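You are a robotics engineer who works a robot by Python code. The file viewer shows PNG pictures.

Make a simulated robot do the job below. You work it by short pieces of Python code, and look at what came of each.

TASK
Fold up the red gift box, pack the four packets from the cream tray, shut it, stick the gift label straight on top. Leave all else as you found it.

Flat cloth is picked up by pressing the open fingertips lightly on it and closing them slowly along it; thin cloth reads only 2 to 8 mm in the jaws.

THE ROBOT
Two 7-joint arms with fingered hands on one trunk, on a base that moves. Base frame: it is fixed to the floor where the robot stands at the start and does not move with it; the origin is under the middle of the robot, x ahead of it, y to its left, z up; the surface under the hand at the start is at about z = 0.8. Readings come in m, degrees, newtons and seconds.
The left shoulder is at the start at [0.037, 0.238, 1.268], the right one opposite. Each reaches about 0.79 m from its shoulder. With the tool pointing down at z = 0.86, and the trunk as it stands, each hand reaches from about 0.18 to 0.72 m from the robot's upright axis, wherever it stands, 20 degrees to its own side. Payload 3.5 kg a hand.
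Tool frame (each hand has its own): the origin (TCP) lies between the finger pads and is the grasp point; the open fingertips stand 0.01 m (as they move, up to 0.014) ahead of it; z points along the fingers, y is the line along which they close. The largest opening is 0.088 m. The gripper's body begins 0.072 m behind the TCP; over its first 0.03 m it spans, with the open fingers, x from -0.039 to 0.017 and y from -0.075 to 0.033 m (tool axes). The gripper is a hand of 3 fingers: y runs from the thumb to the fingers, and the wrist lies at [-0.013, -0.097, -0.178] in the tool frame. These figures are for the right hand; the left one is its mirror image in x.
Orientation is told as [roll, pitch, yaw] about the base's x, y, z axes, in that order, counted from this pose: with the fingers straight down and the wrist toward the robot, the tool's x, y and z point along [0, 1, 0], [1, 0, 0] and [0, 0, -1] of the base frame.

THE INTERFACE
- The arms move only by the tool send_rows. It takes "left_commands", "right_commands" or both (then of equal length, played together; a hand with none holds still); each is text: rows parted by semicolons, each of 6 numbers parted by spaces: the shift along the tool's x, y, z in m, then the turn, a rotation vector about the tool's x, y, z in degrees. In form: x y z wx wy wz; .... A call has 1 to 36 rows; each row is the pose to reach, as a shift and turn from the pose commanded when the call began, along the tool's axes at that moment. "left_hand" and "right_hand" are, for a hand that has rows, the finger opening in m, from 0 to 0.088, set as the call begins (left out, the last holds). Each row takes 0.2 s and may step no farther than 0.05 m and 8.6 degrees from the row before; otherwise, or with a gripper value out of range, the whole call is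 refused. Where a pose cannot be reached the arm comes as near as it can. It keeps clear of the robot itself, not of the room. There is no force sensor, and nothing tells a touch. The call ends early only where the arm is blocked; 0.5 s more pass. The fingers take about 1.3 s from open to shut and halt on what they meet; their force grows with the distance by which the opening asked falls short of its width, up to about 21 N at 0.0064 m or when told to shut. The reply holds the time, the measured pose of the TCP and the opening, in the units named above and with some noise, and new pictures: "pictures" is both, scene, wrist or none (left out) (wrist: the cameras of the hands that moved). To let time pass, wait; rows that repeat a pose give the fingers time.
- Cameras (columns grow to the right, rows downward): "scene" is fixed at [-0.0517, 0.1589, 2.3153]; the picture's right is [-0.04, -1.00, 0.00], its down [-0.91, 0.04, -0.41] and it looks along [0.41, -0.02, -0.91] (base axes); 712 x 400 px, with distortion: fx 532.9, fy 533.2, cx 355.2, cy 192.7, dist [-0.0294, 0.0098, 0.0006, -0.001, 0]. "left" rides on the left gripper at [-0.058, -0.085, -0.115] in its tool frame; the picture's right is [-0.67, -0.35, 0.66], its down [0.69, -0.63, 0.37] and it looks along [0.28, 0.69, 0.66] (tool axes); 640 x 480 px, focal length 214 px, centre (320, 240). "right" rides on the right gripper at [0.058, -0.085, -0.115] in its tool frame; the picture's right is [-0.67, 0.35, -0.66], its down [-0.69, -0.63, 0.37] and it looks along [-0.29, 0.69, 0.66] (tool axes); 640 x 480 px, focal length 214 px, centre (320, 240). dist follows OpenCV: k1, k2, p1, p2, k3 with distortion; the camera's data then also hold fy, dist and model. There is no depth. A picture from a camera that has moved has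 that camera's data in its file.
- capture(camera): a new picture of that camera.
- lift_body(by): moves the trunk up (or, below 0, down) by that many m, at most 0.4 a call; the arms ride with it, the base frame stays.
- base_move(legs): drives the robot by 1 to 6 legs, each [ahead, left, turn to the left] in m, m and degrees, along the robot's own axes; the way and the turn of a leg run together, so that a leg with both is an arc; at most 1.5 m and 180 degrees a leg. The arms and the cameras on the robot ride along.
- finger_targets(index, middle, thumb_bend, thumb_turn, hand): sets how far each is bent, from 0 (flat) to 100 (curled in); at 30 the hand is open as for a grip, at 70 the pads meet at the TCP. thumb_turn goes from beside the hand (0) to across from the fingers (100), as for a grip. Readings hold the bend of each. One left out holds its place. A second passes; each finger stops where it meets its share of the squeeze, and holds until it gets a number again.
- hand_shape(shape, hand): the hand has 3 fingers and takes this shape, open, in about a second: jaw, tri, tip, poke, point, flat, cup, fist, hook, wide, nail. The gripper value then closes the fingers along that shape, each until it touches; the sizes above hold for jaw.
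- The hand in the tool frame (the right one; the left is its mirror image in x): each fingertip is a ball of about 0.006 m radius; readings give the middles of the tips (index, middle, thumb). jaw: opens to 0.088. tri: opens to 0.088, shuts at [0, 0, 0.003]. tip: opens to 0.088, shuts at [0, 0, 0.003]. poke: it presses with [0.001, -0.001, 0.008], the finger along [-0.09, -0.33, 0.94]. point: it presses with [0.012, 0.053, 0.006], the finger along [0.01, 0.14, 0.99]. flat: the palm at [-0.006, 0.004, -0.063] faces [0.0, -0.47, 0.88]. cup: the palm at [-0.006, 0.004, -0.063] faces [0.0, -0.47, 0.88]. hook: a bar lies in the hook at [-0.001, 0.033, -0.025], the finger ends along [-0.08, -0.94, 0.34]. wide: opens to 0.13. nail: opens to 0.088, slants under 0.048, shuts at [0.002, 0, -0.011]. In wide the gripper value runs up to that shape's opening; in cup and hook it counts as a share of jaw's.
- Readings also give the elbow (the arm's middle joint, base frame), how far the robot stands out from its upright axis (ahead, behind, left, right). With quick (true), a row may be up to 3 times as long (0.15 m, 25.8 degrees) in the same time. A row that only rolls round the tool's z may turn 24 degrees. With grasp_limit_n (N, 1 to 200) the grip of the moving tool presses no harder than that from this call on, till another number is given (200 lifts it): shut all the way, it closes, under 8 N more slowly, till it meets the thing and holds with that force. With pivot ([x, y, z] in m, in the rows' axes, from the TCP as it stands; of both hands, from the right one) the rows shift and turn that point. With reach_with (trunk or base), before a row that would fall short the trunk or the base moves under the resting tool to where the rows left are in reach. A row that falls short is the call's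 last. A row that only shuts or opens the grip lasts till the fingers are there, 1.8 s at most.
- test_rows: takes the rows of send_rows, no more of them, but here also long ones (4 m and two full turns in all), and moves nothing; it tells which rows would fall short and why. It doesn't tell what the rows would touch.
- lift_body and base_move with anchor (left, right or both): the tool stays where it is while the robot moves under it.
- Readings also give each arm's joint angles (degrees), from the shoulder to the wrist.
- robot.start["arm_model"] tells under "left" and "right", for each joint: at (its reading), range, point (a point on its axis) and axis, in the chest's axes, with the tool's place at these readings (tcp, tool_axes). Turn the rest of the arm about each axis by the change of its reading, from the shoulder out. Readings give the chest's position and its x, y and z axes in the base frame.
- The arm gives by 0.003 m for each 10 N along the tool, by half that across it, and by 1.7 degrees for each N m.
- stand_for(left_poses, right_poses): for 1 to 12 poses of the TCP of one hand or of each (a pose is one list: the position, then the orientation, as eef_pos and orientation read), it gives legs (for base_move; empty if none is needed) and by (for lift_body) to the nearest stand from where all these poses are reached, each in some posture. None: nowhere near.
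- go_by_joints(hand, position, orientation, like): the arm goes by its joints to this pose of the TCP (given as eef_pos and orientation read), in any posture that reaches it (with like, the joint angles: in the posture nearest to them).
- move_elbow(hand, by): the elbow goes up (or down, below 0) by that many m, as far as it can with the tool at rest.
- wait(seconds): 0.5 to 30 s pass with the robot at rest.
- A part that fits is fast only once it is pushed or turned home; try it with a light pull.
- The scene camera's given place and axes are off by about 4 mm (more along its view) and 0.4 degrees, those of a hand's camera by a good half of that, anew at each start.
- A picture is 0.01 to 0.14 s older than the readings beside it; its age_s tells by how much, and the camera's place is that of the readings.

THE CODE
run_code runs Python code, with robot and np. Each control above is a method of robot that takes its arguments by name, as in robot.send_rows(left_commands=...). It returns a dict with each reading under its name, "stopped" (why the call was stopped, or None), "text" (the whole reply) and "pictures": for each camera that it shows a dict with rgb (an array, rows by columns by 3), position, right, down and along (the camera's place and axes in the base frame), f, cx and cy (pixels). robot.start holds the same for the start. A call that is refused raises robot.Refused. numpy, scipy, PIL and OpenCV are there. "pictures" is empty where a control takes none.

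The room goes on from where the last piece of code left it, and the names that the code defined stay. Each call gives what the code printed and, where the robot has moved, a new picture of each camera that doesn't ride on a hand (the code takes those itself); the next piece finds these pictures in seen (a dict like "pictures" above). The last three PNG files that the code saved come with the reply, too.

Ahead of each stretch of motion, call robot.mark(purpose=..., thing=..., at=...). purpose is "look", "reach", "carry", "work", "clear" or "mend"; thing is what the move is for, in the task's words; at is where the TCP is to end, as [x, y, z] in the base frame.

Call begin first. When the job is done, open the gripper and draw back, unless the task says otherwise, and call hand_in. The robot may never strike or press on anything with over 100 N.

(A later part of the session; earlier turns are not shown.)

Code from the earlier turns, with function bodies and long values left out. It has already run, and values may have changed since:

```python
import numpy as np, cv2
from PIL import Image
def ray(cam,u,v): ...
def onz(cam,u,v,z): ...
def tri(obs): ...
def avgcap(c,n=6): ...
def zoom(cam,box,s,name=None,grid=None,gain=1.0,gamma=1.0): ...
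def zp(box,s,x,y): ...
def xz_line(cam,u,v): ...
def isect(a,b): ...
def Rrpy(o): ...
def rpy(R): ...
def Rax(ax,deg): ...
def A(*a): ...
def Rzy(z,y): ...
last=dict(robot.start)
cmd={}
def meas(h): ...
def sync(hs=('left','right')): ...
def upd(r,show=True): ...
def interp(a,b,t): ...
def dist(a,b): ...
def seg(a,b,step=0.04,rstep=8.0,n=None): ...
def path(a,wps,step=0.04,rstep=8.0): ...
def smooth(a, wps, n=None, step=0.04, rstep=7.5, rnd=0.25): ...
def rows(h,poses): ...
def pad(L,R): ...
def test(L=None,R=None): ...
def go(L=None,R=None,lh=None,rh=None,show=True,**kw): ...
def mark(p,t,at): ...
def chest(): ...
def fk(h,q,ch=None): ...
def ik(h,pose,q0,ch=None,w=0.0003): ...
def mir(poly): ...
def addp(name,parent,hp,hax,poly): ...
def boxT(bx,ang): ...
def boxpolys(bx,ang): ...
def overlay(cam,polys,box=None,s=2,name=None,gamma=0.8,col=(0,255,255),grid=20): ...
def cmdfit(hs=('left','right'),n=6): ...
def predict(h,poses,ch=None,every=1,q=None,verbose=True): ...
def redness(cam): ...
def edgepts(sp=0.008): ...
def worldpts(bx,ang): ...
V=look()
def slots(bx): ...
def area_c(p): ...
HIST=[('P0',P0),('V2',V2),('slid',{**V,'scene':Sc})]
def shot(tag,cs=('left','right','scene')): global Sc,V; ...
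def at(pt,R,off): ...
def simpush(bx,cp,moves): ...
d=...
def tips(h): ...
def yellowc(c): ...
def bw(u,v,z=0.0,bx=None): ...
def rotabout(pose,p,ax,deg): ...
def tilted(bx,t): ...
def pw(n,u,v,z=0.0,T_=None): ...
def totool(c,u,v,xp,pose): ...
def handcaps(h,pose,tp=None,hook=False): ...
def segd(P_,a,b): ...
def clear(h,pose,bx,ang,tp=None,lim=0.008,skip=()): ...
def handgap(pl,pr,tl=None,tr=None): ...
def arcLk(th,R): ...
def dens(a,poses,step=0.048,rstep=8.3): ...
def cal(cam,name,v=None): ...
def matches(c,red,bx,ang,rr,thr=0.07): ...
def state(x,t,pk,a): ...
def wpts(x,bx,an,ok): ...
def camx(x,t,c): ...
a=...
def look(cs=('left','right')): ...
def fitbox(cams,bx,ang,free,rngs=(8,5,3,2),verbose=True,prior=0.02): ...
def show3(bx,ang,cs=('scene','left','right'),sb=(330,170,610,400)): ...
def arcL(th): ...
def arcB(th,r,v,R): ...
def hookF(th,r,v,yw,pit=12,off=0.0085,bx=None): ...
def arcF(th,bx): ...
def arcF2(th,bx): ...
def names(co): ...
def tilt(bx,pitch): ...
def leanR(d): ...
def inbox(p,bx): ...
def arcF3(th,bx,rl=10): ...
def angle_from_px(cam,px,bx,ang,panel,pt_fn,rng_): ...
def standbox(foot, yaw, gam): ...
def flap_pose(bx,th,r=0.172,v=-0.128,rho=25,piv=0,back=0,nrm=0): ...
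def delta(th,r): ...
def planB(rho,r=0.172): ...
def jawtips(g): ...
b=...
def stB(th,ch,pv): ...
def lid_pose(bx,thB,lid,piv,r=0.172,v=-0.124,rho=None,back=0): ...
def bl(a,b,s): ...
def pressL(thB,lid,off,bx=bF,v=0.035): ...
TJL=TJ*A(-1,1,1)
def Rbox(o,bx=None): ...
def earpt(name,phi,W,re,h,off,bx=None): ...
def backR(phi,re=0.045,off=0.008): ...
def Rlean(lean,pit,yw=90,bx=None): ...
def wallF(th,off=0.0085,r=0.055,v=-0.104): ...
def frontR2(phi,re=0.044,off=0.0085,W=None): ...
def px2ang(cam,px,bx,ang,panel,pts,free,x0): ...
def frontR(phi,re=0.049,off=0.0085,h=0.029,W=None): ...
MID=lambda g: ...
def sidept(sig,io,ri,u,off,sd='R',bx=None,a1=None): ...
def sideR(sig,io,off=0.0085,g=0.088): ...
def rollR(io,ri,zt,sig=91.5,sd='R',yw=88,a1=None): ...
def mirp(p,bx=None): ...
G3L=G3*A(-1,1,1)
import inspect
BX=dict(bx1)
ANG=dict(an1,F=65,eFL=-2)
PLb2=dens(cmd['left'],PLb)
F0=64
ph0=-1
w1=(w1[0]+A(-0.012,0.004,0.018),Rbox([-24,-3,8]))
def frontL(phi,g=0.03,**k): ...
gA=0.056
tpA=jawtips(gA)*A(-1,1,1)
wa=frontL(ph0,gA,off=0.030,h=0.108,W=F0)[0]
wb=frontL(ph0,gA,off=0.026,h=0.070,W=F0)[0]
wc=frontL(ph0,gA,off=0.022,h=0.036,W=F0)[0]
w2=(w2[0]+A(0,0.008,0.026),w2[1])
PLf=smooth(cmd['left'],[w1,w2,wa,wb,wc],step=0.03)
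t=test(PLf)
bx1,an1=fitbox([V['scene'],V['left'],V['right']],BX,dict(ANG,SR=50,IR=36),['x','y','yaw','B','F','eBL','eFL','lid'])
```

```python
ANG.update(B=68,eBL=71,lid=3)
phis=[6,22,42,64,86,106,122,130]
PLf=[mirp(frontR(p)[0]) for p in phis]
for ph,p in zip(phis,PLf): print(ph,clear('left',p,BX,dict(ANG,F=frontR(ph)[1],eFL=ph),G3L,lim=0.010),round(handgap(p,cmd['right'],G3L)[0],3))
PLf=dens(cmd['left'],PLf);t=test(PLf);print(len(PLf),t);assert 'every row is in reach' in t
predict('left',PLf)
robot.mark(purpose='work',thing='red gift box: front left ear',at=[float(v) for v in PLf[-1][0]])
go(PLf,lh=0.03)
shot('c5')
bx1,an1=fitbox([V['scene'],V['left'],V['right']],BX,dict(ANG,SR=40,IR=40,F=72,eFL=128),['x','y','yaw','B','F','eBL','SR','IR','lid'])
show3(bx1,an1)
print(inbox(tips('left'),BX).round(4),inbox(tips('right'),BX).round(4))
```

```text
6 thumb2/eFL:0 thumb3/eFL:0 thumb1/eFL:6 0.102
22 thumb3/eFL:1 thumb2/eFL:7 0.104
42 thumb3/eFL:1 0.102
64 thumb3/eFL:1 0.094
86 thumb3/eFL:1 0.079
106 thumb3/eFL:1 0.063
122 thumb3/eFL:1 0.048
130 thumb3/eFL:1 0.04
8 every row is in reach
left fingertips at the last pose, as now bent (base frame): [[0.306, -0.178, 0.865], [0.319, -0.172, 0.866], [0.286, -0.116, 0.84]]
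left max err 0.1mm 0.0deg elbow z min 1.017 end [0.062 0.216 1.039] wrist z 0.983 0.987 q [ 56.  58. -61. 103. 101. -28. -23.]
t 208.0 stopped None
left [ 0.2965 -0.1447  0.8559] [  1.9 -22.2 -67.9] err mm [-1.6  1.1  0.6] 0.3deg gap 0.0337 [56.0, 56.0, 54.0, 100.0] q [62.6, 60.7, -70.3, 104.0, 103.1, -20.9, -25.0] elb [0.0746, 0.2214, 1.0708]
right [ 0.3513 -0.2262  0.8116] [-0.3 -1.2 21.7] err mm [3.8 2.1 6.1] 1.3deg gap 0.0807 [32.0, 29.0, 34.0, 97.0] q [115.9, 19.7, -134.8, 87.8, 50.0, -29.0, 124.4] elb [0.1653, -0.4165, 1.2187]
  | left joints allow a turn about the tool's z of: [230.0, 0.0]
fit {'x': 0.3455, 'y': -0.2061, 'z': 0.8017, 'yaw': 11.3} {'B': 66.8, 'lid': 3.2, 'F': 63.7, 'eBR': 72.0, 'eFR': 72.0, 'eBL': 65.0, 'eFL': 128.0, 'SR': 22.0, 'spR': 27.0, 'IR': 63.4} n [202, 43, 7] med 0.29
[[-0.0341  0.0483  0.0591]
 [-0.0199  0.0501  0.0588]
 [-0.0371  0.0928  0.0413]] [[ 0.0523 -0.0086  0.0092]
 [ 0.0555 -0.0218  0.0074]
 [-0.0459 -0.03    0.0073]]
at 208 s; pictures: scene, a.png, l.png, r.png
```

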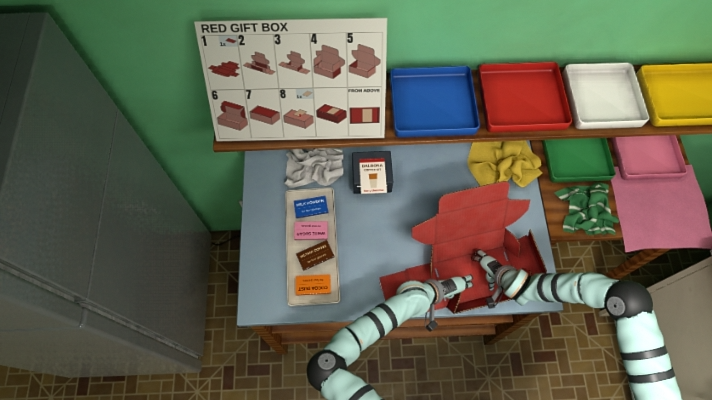

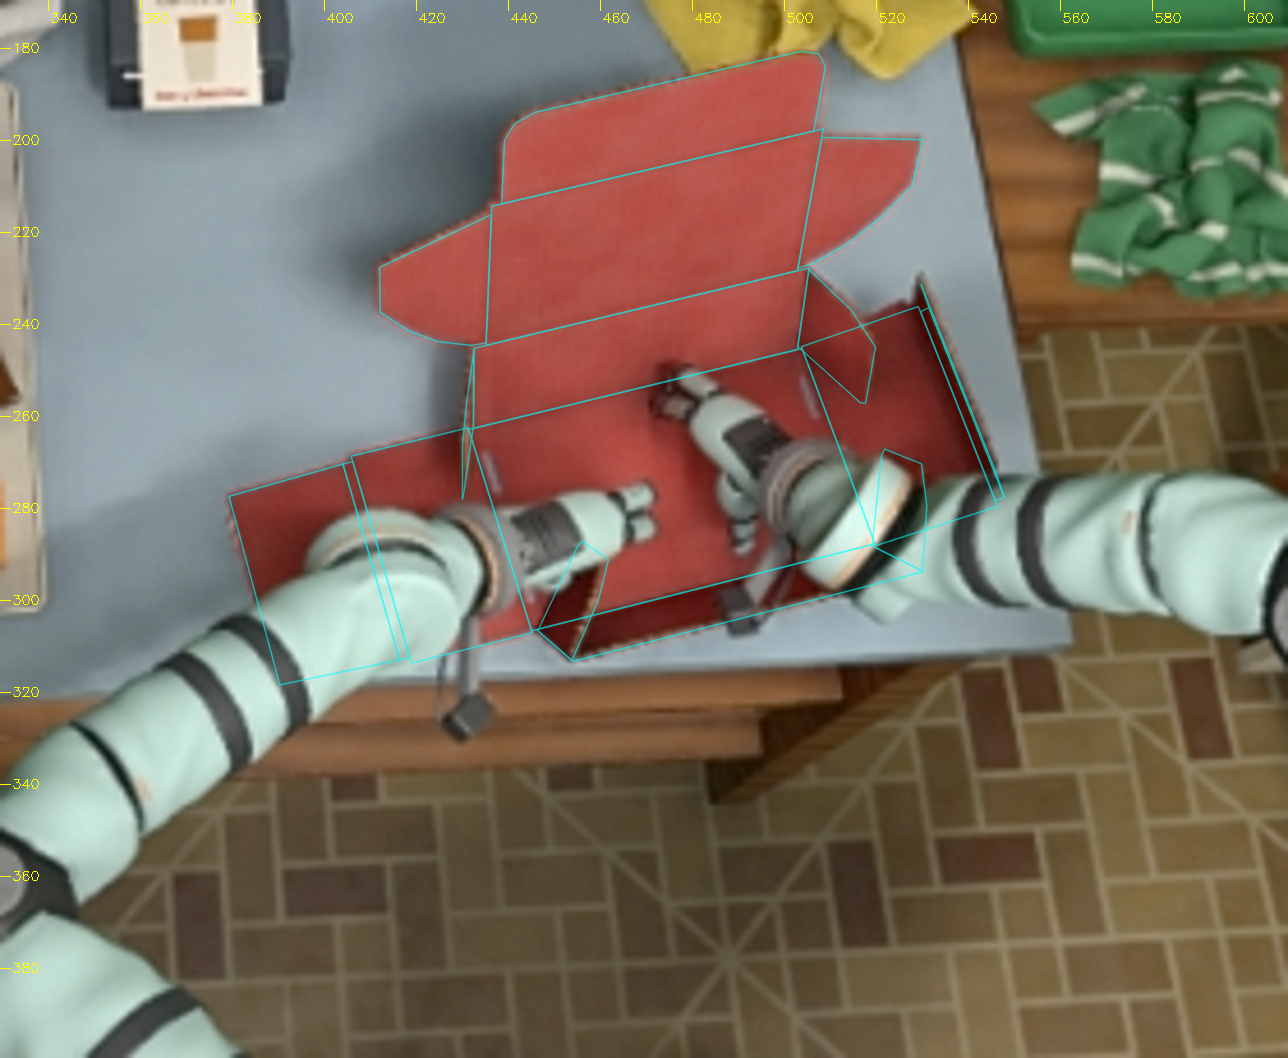

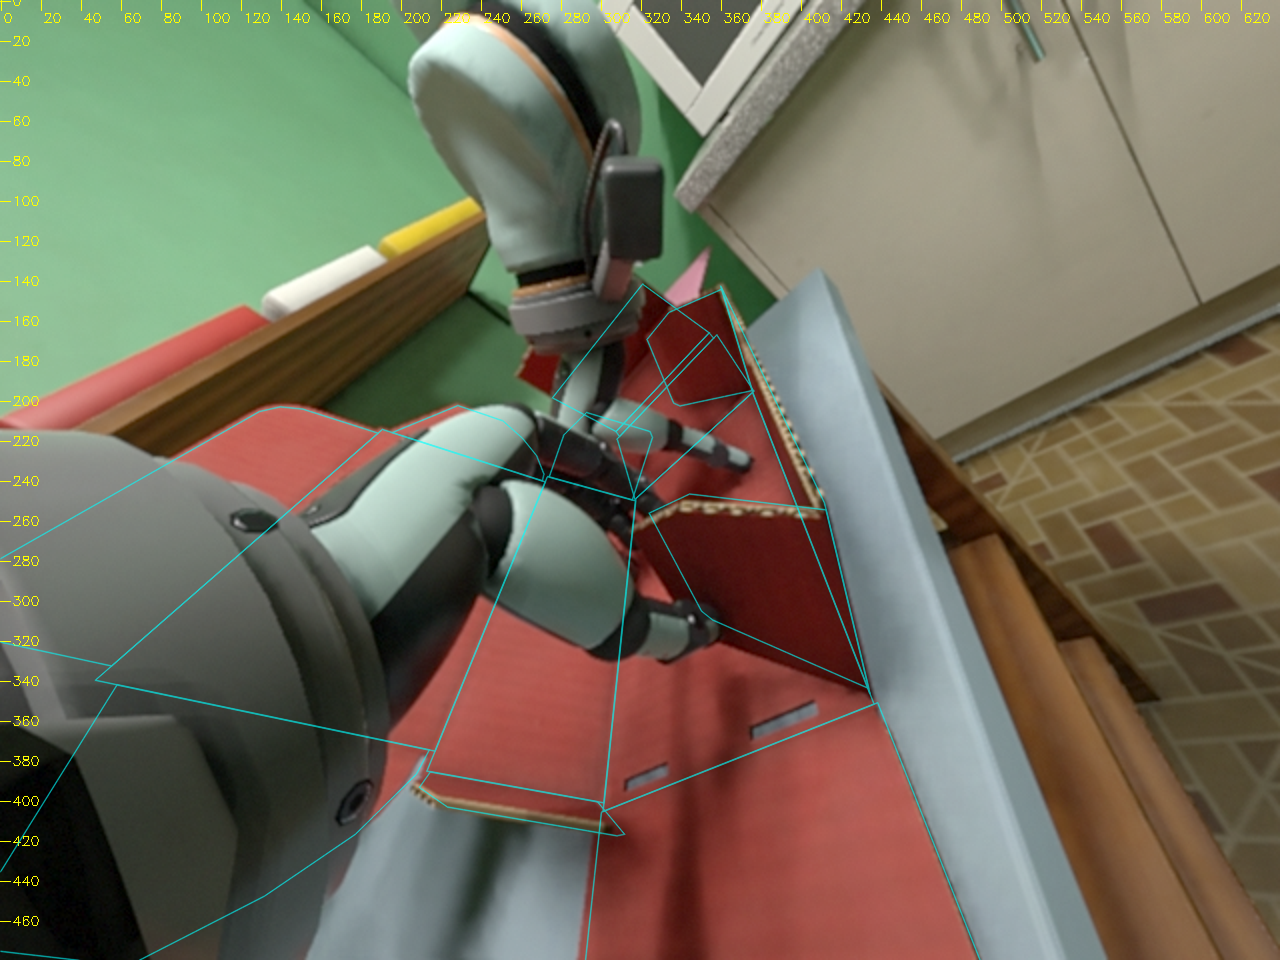

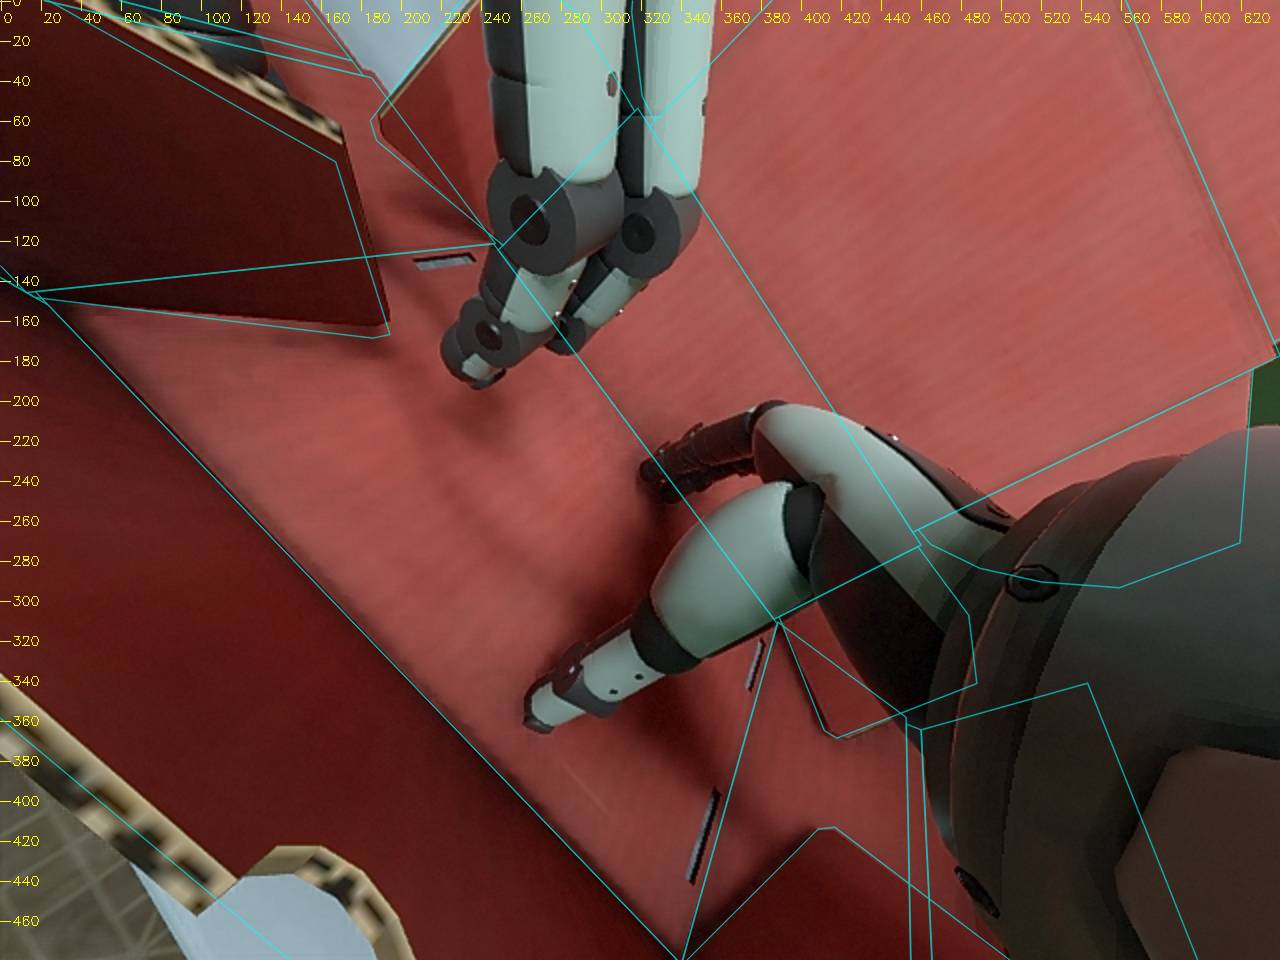

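```python
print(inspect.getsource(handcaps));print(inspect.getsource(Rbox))
print(last['left_fingertips'],last['left_bend'])
seen_={}
for tag,VV,l in HIST:
    for h in('left','right'):
        seen_.setdefault(round(l[h+'_finger_gap'],2),(h,l[h+'_bend'],l[h+'_fingertips']))
for k in sorted(seen_): print(k,seen_[k])
d={t:v for t,v,l in HIST}
a=zoom(d['c4']['left'],(290,60,400,220),5,None,gamma=0.7);b=zoom(d['c5']['right'],(90,0,200,110),7,None,gamma=0.7);c=zoom(d['c0']['right'],(270,40,370,250),4,None,gamma=0.7)
Image.fromarray(a).save('a.png');Image.fromarray(b).save('b.png');Image.fromarray(zoom(d['c1']['right'],(190,150,290,260),8,None,gamma=0.7)).save('c.png')
```

```text
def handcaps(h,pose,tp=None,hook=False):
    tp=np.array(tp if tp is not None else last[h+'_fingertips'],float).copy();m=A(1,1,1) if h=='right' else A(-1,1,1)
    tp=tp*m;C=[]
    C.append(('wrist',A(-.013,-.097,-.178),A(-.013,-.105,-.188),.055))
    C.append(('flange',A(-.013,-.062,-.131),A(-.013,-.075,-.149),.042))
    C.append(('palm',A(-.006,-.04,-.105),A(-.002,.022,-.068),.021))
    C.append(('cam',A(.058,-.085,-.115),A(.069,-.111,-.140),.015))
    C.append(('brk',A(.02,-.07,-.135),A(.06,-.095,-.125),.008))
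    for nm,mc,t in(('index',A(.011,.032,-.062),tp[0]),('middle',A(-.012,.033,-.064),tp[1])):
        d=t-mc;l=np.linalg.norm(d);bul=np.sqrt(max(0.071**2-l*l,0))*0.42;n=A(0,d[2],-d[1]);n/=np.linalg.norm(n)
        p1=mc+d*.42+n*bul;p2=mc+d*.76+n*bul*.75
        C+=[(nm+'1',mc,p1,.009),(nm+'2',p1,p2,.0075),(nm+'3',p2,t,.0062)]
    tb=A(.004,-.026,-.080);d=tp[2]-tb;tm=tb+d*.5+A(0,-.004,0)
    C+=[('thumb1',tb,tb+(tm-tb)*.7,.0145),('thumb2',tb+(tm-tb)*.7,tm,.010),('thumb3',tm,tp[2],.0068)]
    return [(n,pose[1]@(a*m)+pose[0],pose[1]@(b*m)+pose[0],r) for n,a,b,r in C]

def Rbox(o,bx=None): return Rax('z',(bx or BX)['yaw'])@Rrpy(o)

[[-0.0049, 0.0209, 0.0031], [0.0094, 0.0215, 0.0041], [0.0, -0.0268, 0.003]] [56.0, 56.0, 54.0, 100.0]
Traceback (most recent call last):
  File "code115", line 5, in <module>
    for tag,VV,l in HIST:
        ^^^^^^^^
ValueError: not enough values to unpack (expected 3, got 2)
at 208 s; pictures: none, as the robot has not moved
```

```python
seen_={}
for e in HIST:
    if len(e)<3: continue
    l=e[2]
    for h in('left','right'):
        seen_.setdefault(round(l[h+'_finger_gap'],2),(h,l[h+'_bend'],l[h+'_fingertips']))
for k in sorted(seen_): print(k,seen_[k])
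dd={e[0]:e[1] for e in HIST}
Image.fromarray(zoom(dd['c4']['left'],(280,60,400,220),6,None,gamma=0.7)).save('a.png')
Image.fromarray(zoom(dd['c5']['right'],(90,0,200,110),7,None,gamma=0.7)).save('b.png')
Image.fromarray(zoom(dd['c1']['right'],(190,150,290,260),8,None,gamma=0.7)).save('c.png')
```

```text
0.0 ('right', [69.0, 68.0, 61.0, 100.0], [[0.0056, 0.0036, 0.004], [-0.0093, 0.0062, 0.0052], [-0.0013, -0.0159, 0.0025]])
0.03 ('right', [56.0, 57.0, 55.0, 100.0], [[0.0049, 0.0205, 0.0037], [-0.0095, 0.021, 0.0029], [-0.0001, -0.021, 0.0019]])
0.04 ('left', [57.0, 48.0, 34.0, 16.0], [[-0.0069, 0.0289, -0.0129], [0.0091, 0.0337, -0.0072], [-0.0421, 0.0408, -0.0348]])
0.05 ('right', [48.0, 47.0, 47.0, 100.0], [[0.0052, 0.0311, 0.0024], [-0.0091, 0.031, 0.0032], [-0.0005, -0.0302, 0.0021]])
0.06 ('right', [43.0, 45.0, 43.0, 99.0], [[0.0051, 0.037, 0.0041], [-0.0083, 0.0342, 0.0025], [0.0007, -0.0354, 0.0035]])
0.07 ('right', [38.0, 38.0, 36.0, 99.0], [[0.0049, 0.0415, 0.0035], [-0.0089, 0.041, 0.0032], [0.0012, -0.0419, 0.003]])
0.08 ('left', [30.0, 30.0, 35.0, 100.0], [[-0.0049, 0.0487, 0.0018], [0.0104, 0.0488, 0.0023], [0.0013, -0.0524, 0.0006]])
0.09 ('left', [30.0, 30.0, 30.0, 97.0], [[-0.0049, 0.0487, 0.0018], [0.01, 0.0504, 0.0028], [-0.0003, -0.0502, 0.0007]])
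at 208 s; pictures: a.png, b.png, c.png
```

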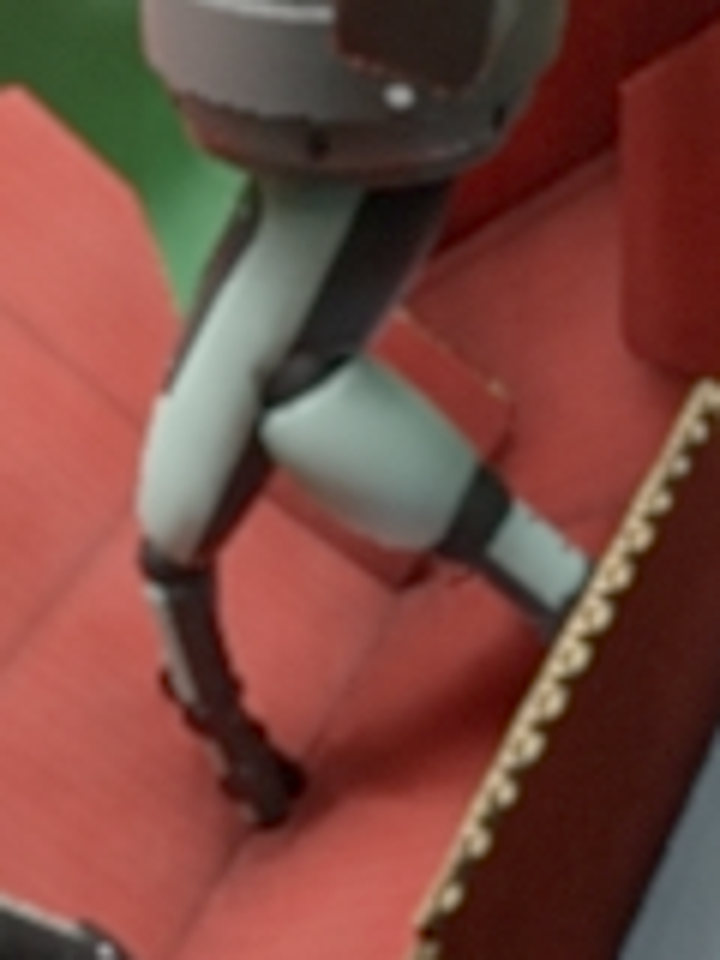

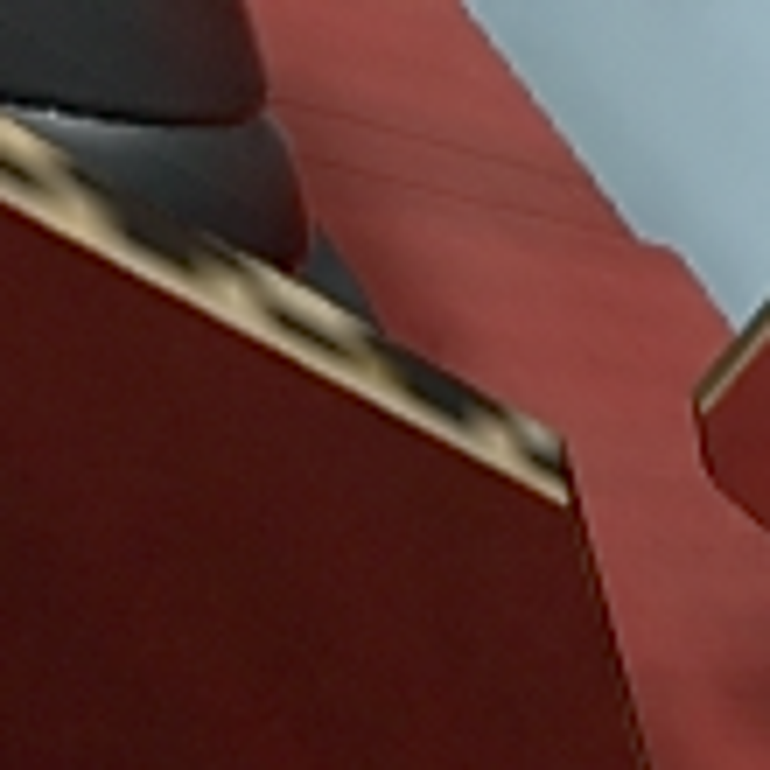

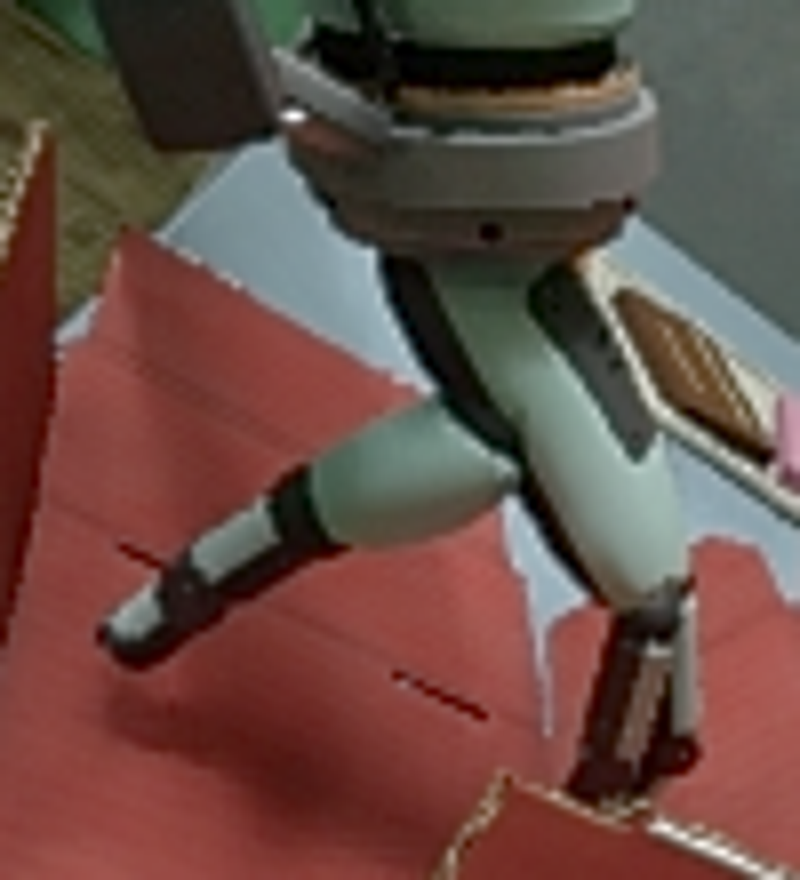

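```python
ee={e[0]:e for e in HIST}
def toolpts(tag,cam,h,pxs,xpl=0.0):
    l=ee[tag][2];c=ee[tag][1][cam]
    p=A(*l[h+'_eef_pos']) if h+'_eef_pos' in l else None
    R=Rrpy(l[h+'_orientation']);o=[]
    for px in pxs:
        d=ray(c,A(*px));d=np.ravel(d[1] if isinstance(d,tuple) else d);o0=R.T@(c['position']-p);dd_=R.T@d;t=(xpl-o0[0])/dd_[0];o.append(o0+t*dd_)
    return np.round(o,4)
f=lambda x,y:(190+x/8-0.5,150+y/8-0.5)
print(toolpts('c1','right','left',[f(130,635),f(185,585),f(300,505),f(480,455),f(650,620),f(600,790)]),ee['c1'][2]['left_fingertips'])
f=lambda x,y:(280+x/6-0.5,60+y/6-0.5)
print(toolpts('c4','left','right',[f(575,600),f(475,505),f(300,420),f(175,560),f(195,700),f(245,775),f(268,805)]),ee['c4'][2]['right_fingertips'])
# own camera, thumb at 0.088 / 0.056 / 0.03
for tag,cam,h,pp in(('c2','right','right',[(540,716),(575,680),(655,645),(800,520)]),('c4','left','left',[(718,654),(703,655),(635,640),(490,515)]),('c3','left','left',[(700,612),(688,618),(628,625),(490,515)])):
    print(tag,toolpts(tag,cam,h,[(a/2-.5,b/2-.5) for a,b in pp]).tolist(),ee[tag][2][h+'_fingertips'][2])
```

```text
Traceback (most recent call last):
  File "code117", line 11, in <module>
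    print(toolpts('c1','right','left',[f(130,635),f(185,585),f(300,505),f(480,455),f(650,620),f(600,790)]),ee['c1'][2]['left_fingertips'])
          ~~~~~~~^^^^^^^^^^^^^^^^^^^^^^^^^^^^^^^^^^^^^^^^^^^^^^^^^^^^^^^^^^^^^^^^^^^^^^^^^^^^^^^^^^^^^^^^^
  File "code117", line 8, in toolpts
    d=ray(c,A(*px));d=np.ravel(d[1] if isinstance(d,tuple) else d);o0=R.T@(c['position']-p);dd_=R.T@d;t=(xpl-o0[0])/dd_[0];o.append(o0+t*dd_)
TypeError: ray() missing 1 required positional argument: 'v'
at 208 s; pictures: none, as the robot has not moved
```

```python
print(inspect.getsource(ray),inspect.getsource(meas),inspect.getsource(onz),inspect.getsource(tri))
def toolpts(tag,cam,h,pxs,xpl=0.0):
    l=ee[tag][2];c=ee[tag][1][cam]
    p=A(*l[h+'_eef_pos']);R=Rrpy(l[h+'_orientation']);o=[]
    for px in pxs:
        d=ray(c,*px);o0=R.T@(c['position']-p);dd_=R.T@d;t=(xpl-o0[0])/dd_[0];o.append(o0+t*dd_)
    return np.round(o,4)
f=lambda x,y:(190+x/8-0.5,150+y/8-0.5)
print(toolpts('c1','right','left',[f(130,635),f(185,585),f(300,505),f(480,455),f(650,620),f(600,790)]),ee['c1'][2]['left_fingertips'])
f=lambda x,y:(280+x/6-0.5,60+y/6-0.5)
print(toolpts('c4','left','right',[f(575,600),f(475,505),f(300,420),f(175,560),f(195,700),f(245,775),f(268,805)]),ee['c4'][2]['right_fingertips'])
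for tag,cam,h,pp in(('c2','right','right',[(540,716),(575,680),(655,645),(800,520)]),('c4','left','left',[(718,654),(703,655),(635,640),(490,515)]),('c3','left','left',[(700,612),(688,618),(628,625),(490,515)])):
    print(tag,toolpts(tag,cam,h,[(a/2-.5,b/2-.5) for a,b in pp]).tolist(),ee[tag][2][h+'_fingertips'][2])
```

```text
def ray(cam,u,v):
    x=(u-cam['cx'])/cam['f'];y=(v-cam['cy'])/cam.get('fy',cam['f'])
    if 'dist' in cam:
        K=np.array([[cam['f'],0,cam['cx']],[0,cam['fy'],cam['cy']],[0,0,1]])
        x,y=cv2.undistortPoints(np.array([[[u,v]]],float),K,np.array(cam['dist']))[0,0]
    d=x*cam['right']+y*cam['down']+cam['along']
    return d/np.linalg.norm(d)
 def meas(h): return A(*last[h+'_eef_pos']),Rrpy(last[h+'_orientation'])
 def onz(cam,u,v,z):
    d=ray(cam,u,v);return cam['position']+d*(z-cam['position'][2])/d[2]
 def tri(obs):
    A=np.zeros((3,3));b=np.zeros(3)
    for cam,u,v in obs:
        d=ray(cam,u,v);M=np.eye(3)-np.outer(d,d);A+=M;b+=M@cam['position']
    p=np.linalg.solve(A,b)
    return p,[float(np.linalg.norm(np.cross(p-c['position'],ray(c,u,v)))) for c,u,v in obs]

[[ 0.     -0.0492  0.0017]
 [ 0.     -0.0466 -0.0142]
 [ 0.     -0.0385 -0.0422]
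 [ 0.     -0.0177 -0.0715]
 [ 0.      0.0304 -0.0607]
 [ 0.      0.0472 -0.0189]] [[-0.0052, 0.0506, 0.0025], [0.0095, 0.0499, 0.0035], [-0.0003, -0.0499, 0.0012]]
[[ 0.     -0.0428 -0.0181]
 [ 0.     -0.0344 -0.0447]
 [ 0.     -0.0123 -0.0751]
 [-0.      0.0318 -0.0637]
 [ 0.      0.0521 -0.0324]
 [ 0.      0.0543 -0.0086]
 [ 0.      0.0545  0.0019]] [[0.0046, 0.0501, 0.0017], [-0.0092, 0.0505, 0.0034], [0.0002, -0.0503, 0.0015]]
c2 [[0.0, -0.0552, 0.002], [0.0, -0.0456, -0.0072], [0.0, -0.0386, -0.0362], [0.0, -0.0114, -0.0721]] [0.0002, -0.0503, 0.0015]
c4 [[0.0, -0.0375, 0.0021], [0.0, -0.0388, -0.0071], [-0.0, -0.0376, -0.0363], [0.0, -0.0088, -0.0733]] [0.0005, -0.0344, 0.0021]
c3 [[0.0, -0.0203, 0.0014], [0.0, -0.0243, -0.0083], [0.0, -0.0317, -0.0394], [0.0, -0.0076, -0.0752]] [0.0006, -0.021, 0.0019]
at 208 s; pictures: none, as the robot has not moved
```

```python
BX=dict(BX,x=0.3445,y=-0.2057,yaw=11.7);ANG.update(B=67,F=64,eBL=68,eFL=70,SR=38,spR=27,IR=42,lid=3)
def eartop(name,W,phi,re,n=0.0):
    h=np.interp(re,[0,0.0387,0.062],[0.0765,0.0735,0.0605])
    return earpt(name,phi,W,re,h+n,0)
THC=A(0,-0.0478,-0.009)
def holdT(W,phi,n,pit,re=0.030,roll=-65,yw=2):
    return at(eartop('eFL',W,phi,re,n),Rbox([roll,pit,yw]),THC)
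TJLw=np.array([[-0.005,0.066,-0.003],[0.0094,0.066,-0.002],[0,-0.05,0.0012]])
pre=holdT(64,70,0.022,-12)
c0=cmd['left']
w1=(c0[0]+Rax('z',BX['yaw'])@A(0.0,0.028,0.018),Rbox([-2,-22,-74]))
w2=(bw(-0.030,0.115,0.112),Rbox([-14,-20,-58]))
w3=(pre[0]+A(0,0.004,0.016),Rbox([-50,-14,-12]))
PLa=smooth(c0,[w1,w2,w3,pre],step=0.04,rstep=8.0)
for p in PLa: print(inbox(p[0],BX).round(3),np.round(rpy(p[1])),clear('left',p,BX,ANG,TJL,lim=0.016),round(handgap(p,cmd['right'],TJL)[0],3))
print(test(PLa));predict('left',PLa,every=1);
fin=holdT(90,85,0.0035,-6);print(inbox(fin[0],BX).round(4),inbox(TJLw@fin[1].T+fin[0],BX).round(4))
for re in(0.02,0.03,0.0387,0.05): print(re,inbox(eartop('eBL',67,68,re),BX).round(4),inbox(eartop('eBL',90,80,re),BX).round(4))
```

```text
[-0.033  0.086  0.066] [ -1. -22. -64.] thumb3/eFL:-2 thumb2/eFL:0 thumb1/eFL:6 0.042
[-0.032  0.102  0.086] [ -6. -22. -57.] thumb3/eFL:10 0.06
[-0.031  0.11   0.101] [-12. -21. -49.] thumb3/eFL:14 0.072
[-0.031  0.113  0.108] [-17. -21. -42.]  0.08
[-0.031  0.115  0.113] [-23. -21. -35.]  0.087
[-0.032  0.116  0.115] [-29. -21. -28.]  0.092
[-0.033  0.117  0.117] [-34. -20. -21.]  0.097
[-0.033  0.117  0.118] [-40. -19. -14.]  0.098
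[-0.034  0.117  0.118] [-45. -17.  -7.]  0.093
[-0.035  0.117  0.117] [-51. -15.  -1.]  0.087
[-0.035  0.116  0.114] [-56. -14.   5.]  0.082
[-0.035  0.115  0.108] [-62. -13.  11.] thumb3/eFL:13 0.077
[-0.036  0.114  0.105] [-65. -12.  14.] thumb3/eFL:12 0.074
every row is in reach
left fingertips at the last pose, as now bent (base frame): [[0.307, -0.101, 0.914], [0.308, -0.095, 0.901], [0.267, -0.108, 0.902]]
left max err 0.1mm 0.1deg elbow z min 0.902 end [-0.088  0.201  0.902] wrist z 0.949 1.029 q [ 14.  41. -21. 120.  36. -30.  85.]
[0.0116 0.1064 0.0789] [[ 0.0765  0.1093  0.0916]
 [ 0.0778  0.1145  0.0782]
 [-0.038   0.1036  0.0732]]
0.02 [0.0787 0.1178 0.0762] [0.0468 0.1138 0.0749]
0.03 [0.0699 0.1215 0.0791] [0.037  0.1155 0.0742]
0.0387 [0.0622 0.1248 0.0817] [0.0284 0.117  0.0735]
0.05 [0.0501 0.129  0.08  ] [0.0173 0.119  0.0672]
at 208 s; pictures: scene
```

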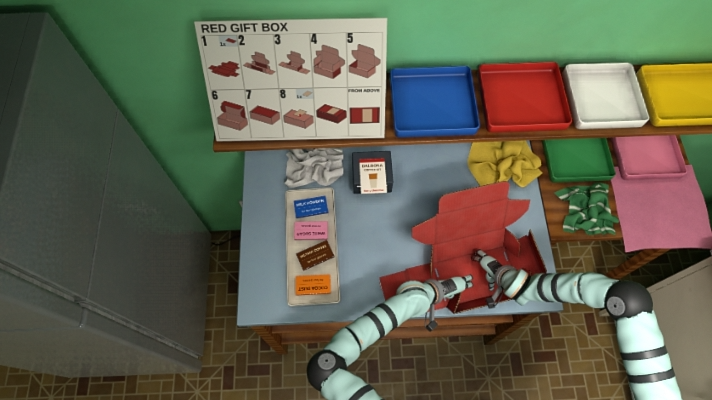

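```python
robot.mark(purpose='reach',thing='red gift box: top edges of the left ears',at=[float(v) for v in PLa[-1][0]])
go(PLa,lh=0.088)
shot('c6')
bx1,an1=fitbox([V['scene'],V['left'],V['right']],BX,ANG,['x','y','yaw','B','F','eBL','eFL','lid'])
show3(bx1,an1)
print(inbox(tips('left'),BX).round(4),inbox(tips('right'),BX).round(4))
```

```text
t 212.0 stopped None
left [ 0.2865 -0.1014  0.9069] [-65.2 -12.   13.7] err mm [-0.1 -0.2  0.2] 0.2deg gap 0.0806 [32.0, 30.0, 34.0, 97.0] q [14.8, 43.4, -22.4, 120.6, 33.8, -29.4, 89.2] elb [-0.0856, 0.2085, 0.9073]
right [ 0.3515 -0.2263  0.8117] [-0.3 -1.2 21.7] err mm [4.  2.  6.2] 1.3deg gap 0.0807 [32.0, 30.0, 34.0, 97.0] q [115.9, 19.6, -134.9, 87.6, 50.0, -28.7, 124.3] elb [0.1629, -0.4179, 1.2186]
  | left joints allow a turn about the tool's z of: [310.0, -80.0]
fit {'x': 0.345, 'y': -0.2036, 'z': 0.8017, 'yaw': 11.1} {'B': 66.6, 'lid': 3.6, 'F': 63.1, 'eBR': 72.0, 'eFR': 72.0, 'eBL': 73.3, 'eFL': 94.5, 'SR': 38.0, 'spR': 27.0, 'IR': 42.0} n [179, 94, 16] med 0.43
[[ 0.0114  0.1116  0.1187]
 [ 0.0154  0.1168  0.1062]
 [-0.0858  0.1111  0.0944]] [[ 0.0512 -0.0084  0.0093]
 [ 0.0537 -0.0216  0.0078]
 [-0.0469 -0.0301  0.0074]]
at 213 s; pictures: scene, a.png, l.png, r.png
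```

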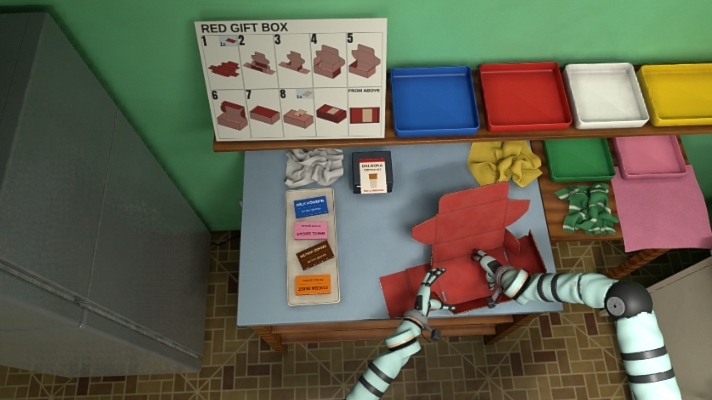

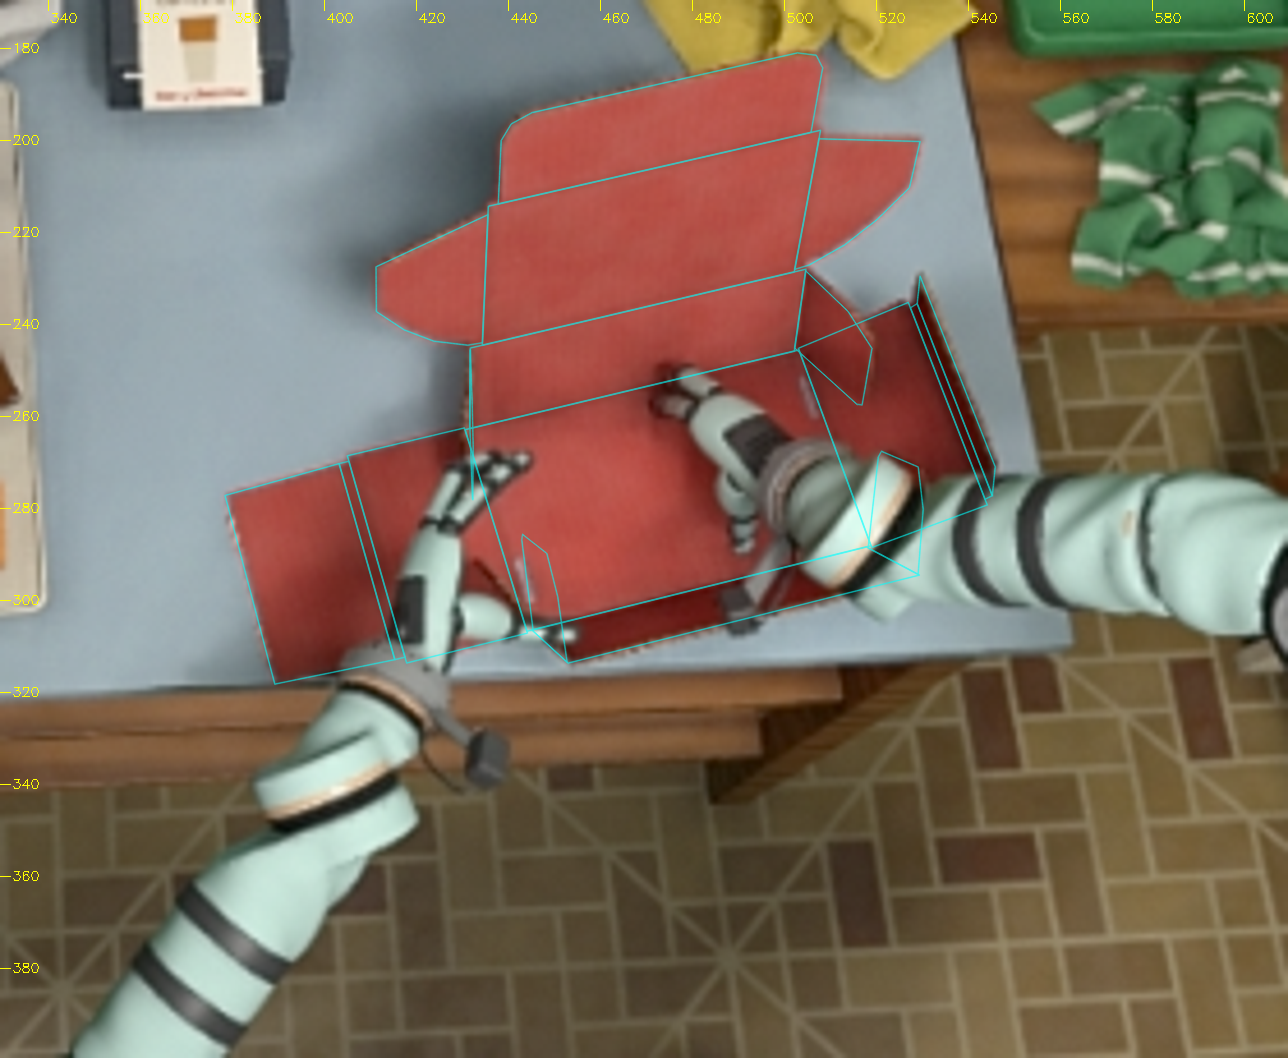

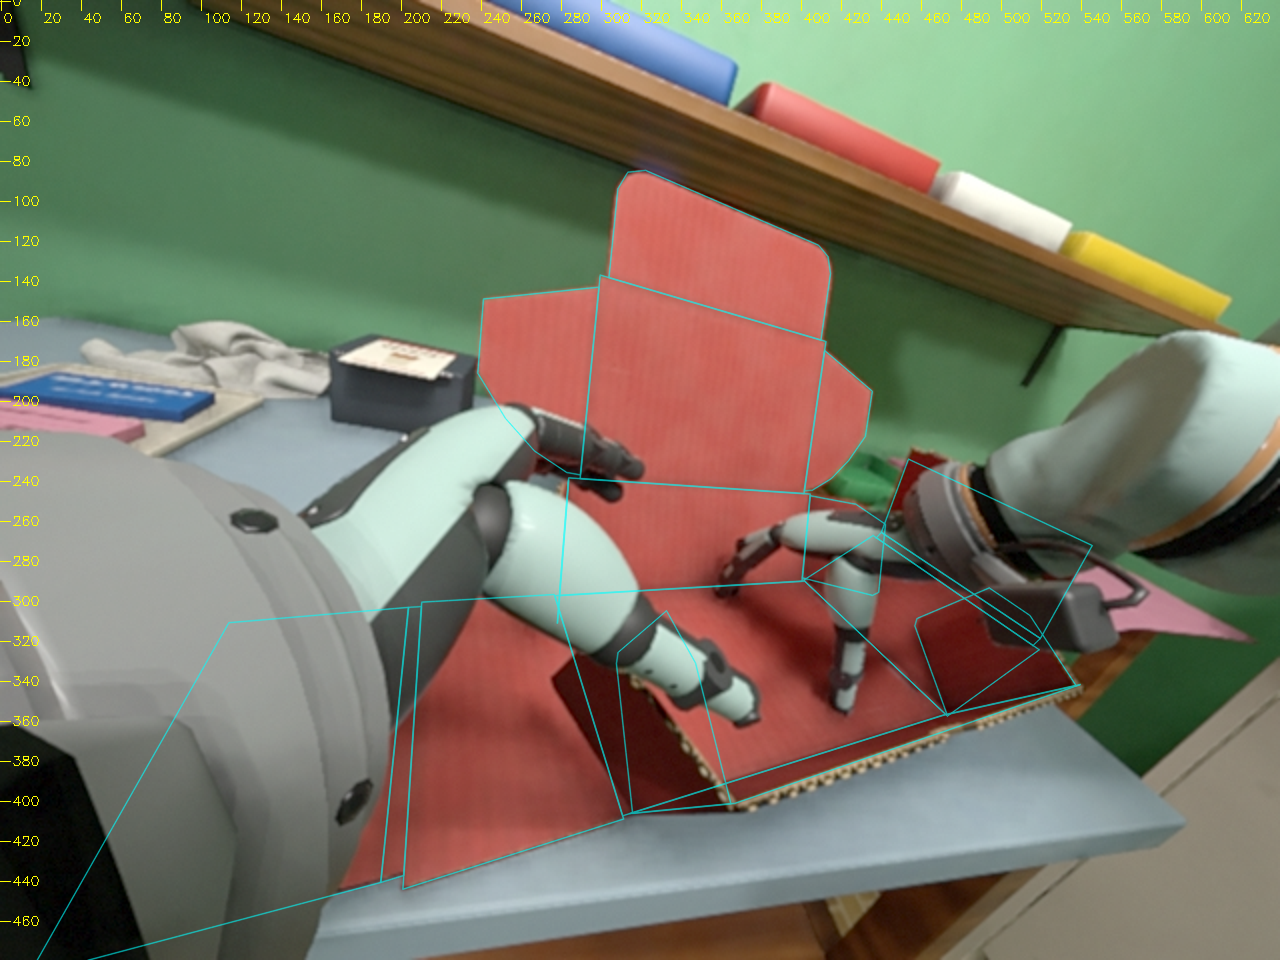

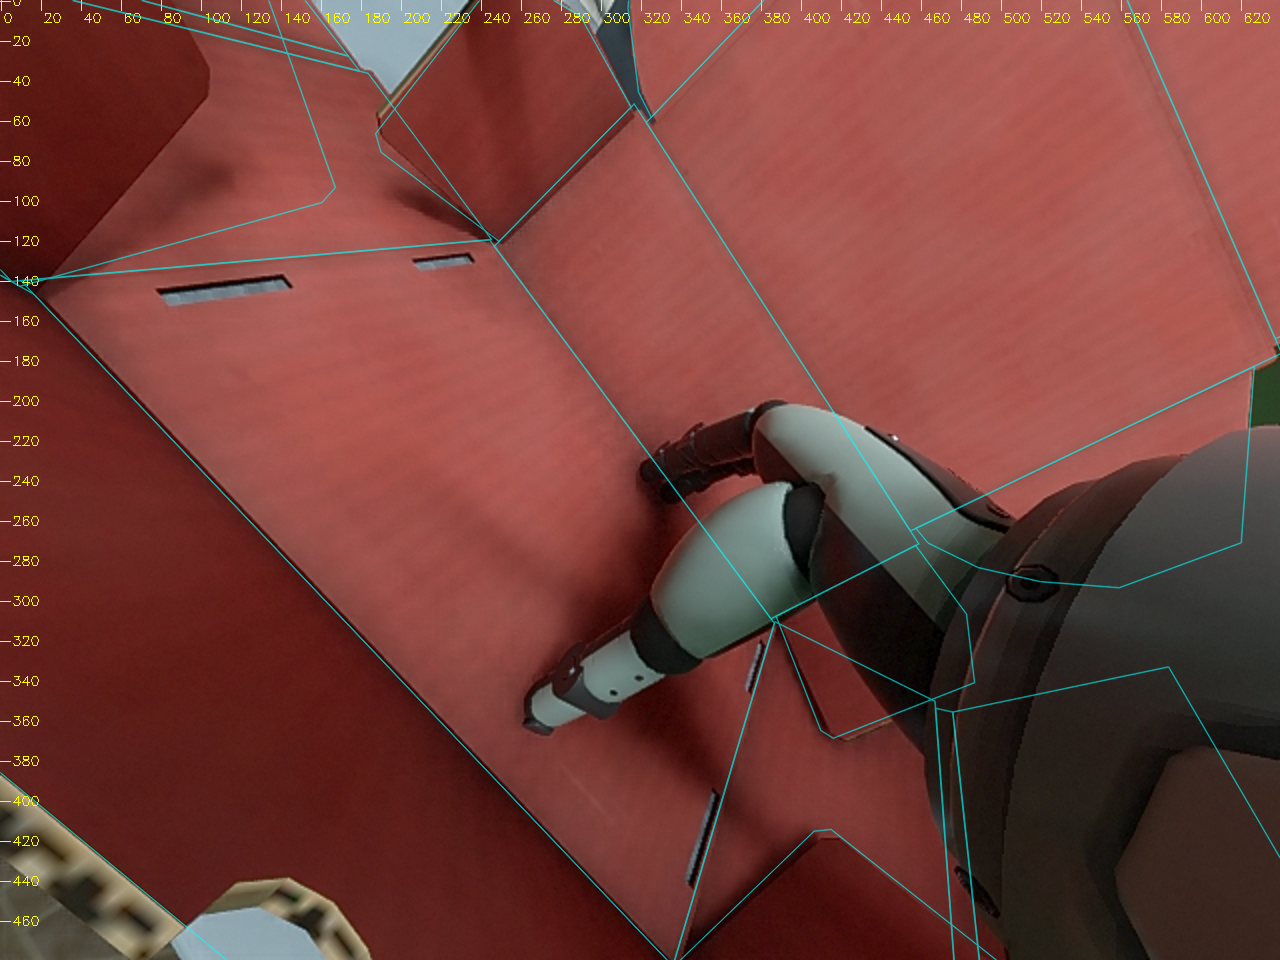

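```python
zoom(V['left'],(250,290,410,430),7,'a.png',grid=10,gamma=0.6);zoom(V['right'],(0,0,360,160),3.5,'b.png',grid=20,gamma=0.7)
for b in (BX,bx1):
  print(px2ang(V['left'],[(276,339.5),(367,403.5),(310.5,407)],b,ANG,'eFL',[(-0.0695,0.170,0),(-0.144,0.1103,0),(-0.0675,0.1103,0)],['F','eFL'],[63,70]))
  print(px2ang(V['right'],[(104.5,44),(103,22)],b,ANG,'eFL',[(-0.0695,0.168,0),(-0.073,0.1722,0)],['F','eFL'],[63,70]))
  print(px2ang(V['right'],[(190,64),(190,56)],b,ANG,'eBL',[(0.0695,0.168,0),(0.073,0.1722,0)],['B','eBL'],[67,70]))
# base position from the slots / hinge in right camera
for px in[(24,144),(246,122),(387,308),(339,479)]: print(inbox(onz(V['right'],*px,0.8032),BX).round(4))
print(inbox(onz(V['left'],310.5,407,0.8015),BX).round(4),inbox(onz(V['left'],200,443,0.8025),BX).round(4),inbox(onz(V['left'],401,289,0.8032),BX).round(4))
```

```text
(array([63.6, 62.9]), array([ 2.5,  3.2,  4.6, -1.4,  8. ,  0.8]))
(array([41.8, 80.6]), array([-0.9, -2.7, -0.1,  3.4]))
(array([60.7, 68.3]), array([ 1.1,  1.3, -1. , -1.2]))
(array([62.2, 63.6]), array([ 0.5,  0.6, -0.6,  0.2,  4.1, -1. ]))
(array([53.8, 69.4]), array([-1. , -4.2,  1.2,  3.3]))
(array([62.2, 68.8]), array([ 1.2,  1.2, -1. , -1.1]))
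[-0.0623  0.1125  0.0015]
[0.0664 0.1109 0.0015]
[ 0.068  -0.1102  0.0015]
[-0.0649 -0.111   0.0015]
[-0.0642  0.1161 -0.0002] [-0.0645  0.1946  0.0008] [ 0.0667 -0.1105  0.0015]
at 213 s; pictures: a.png, b.png
```

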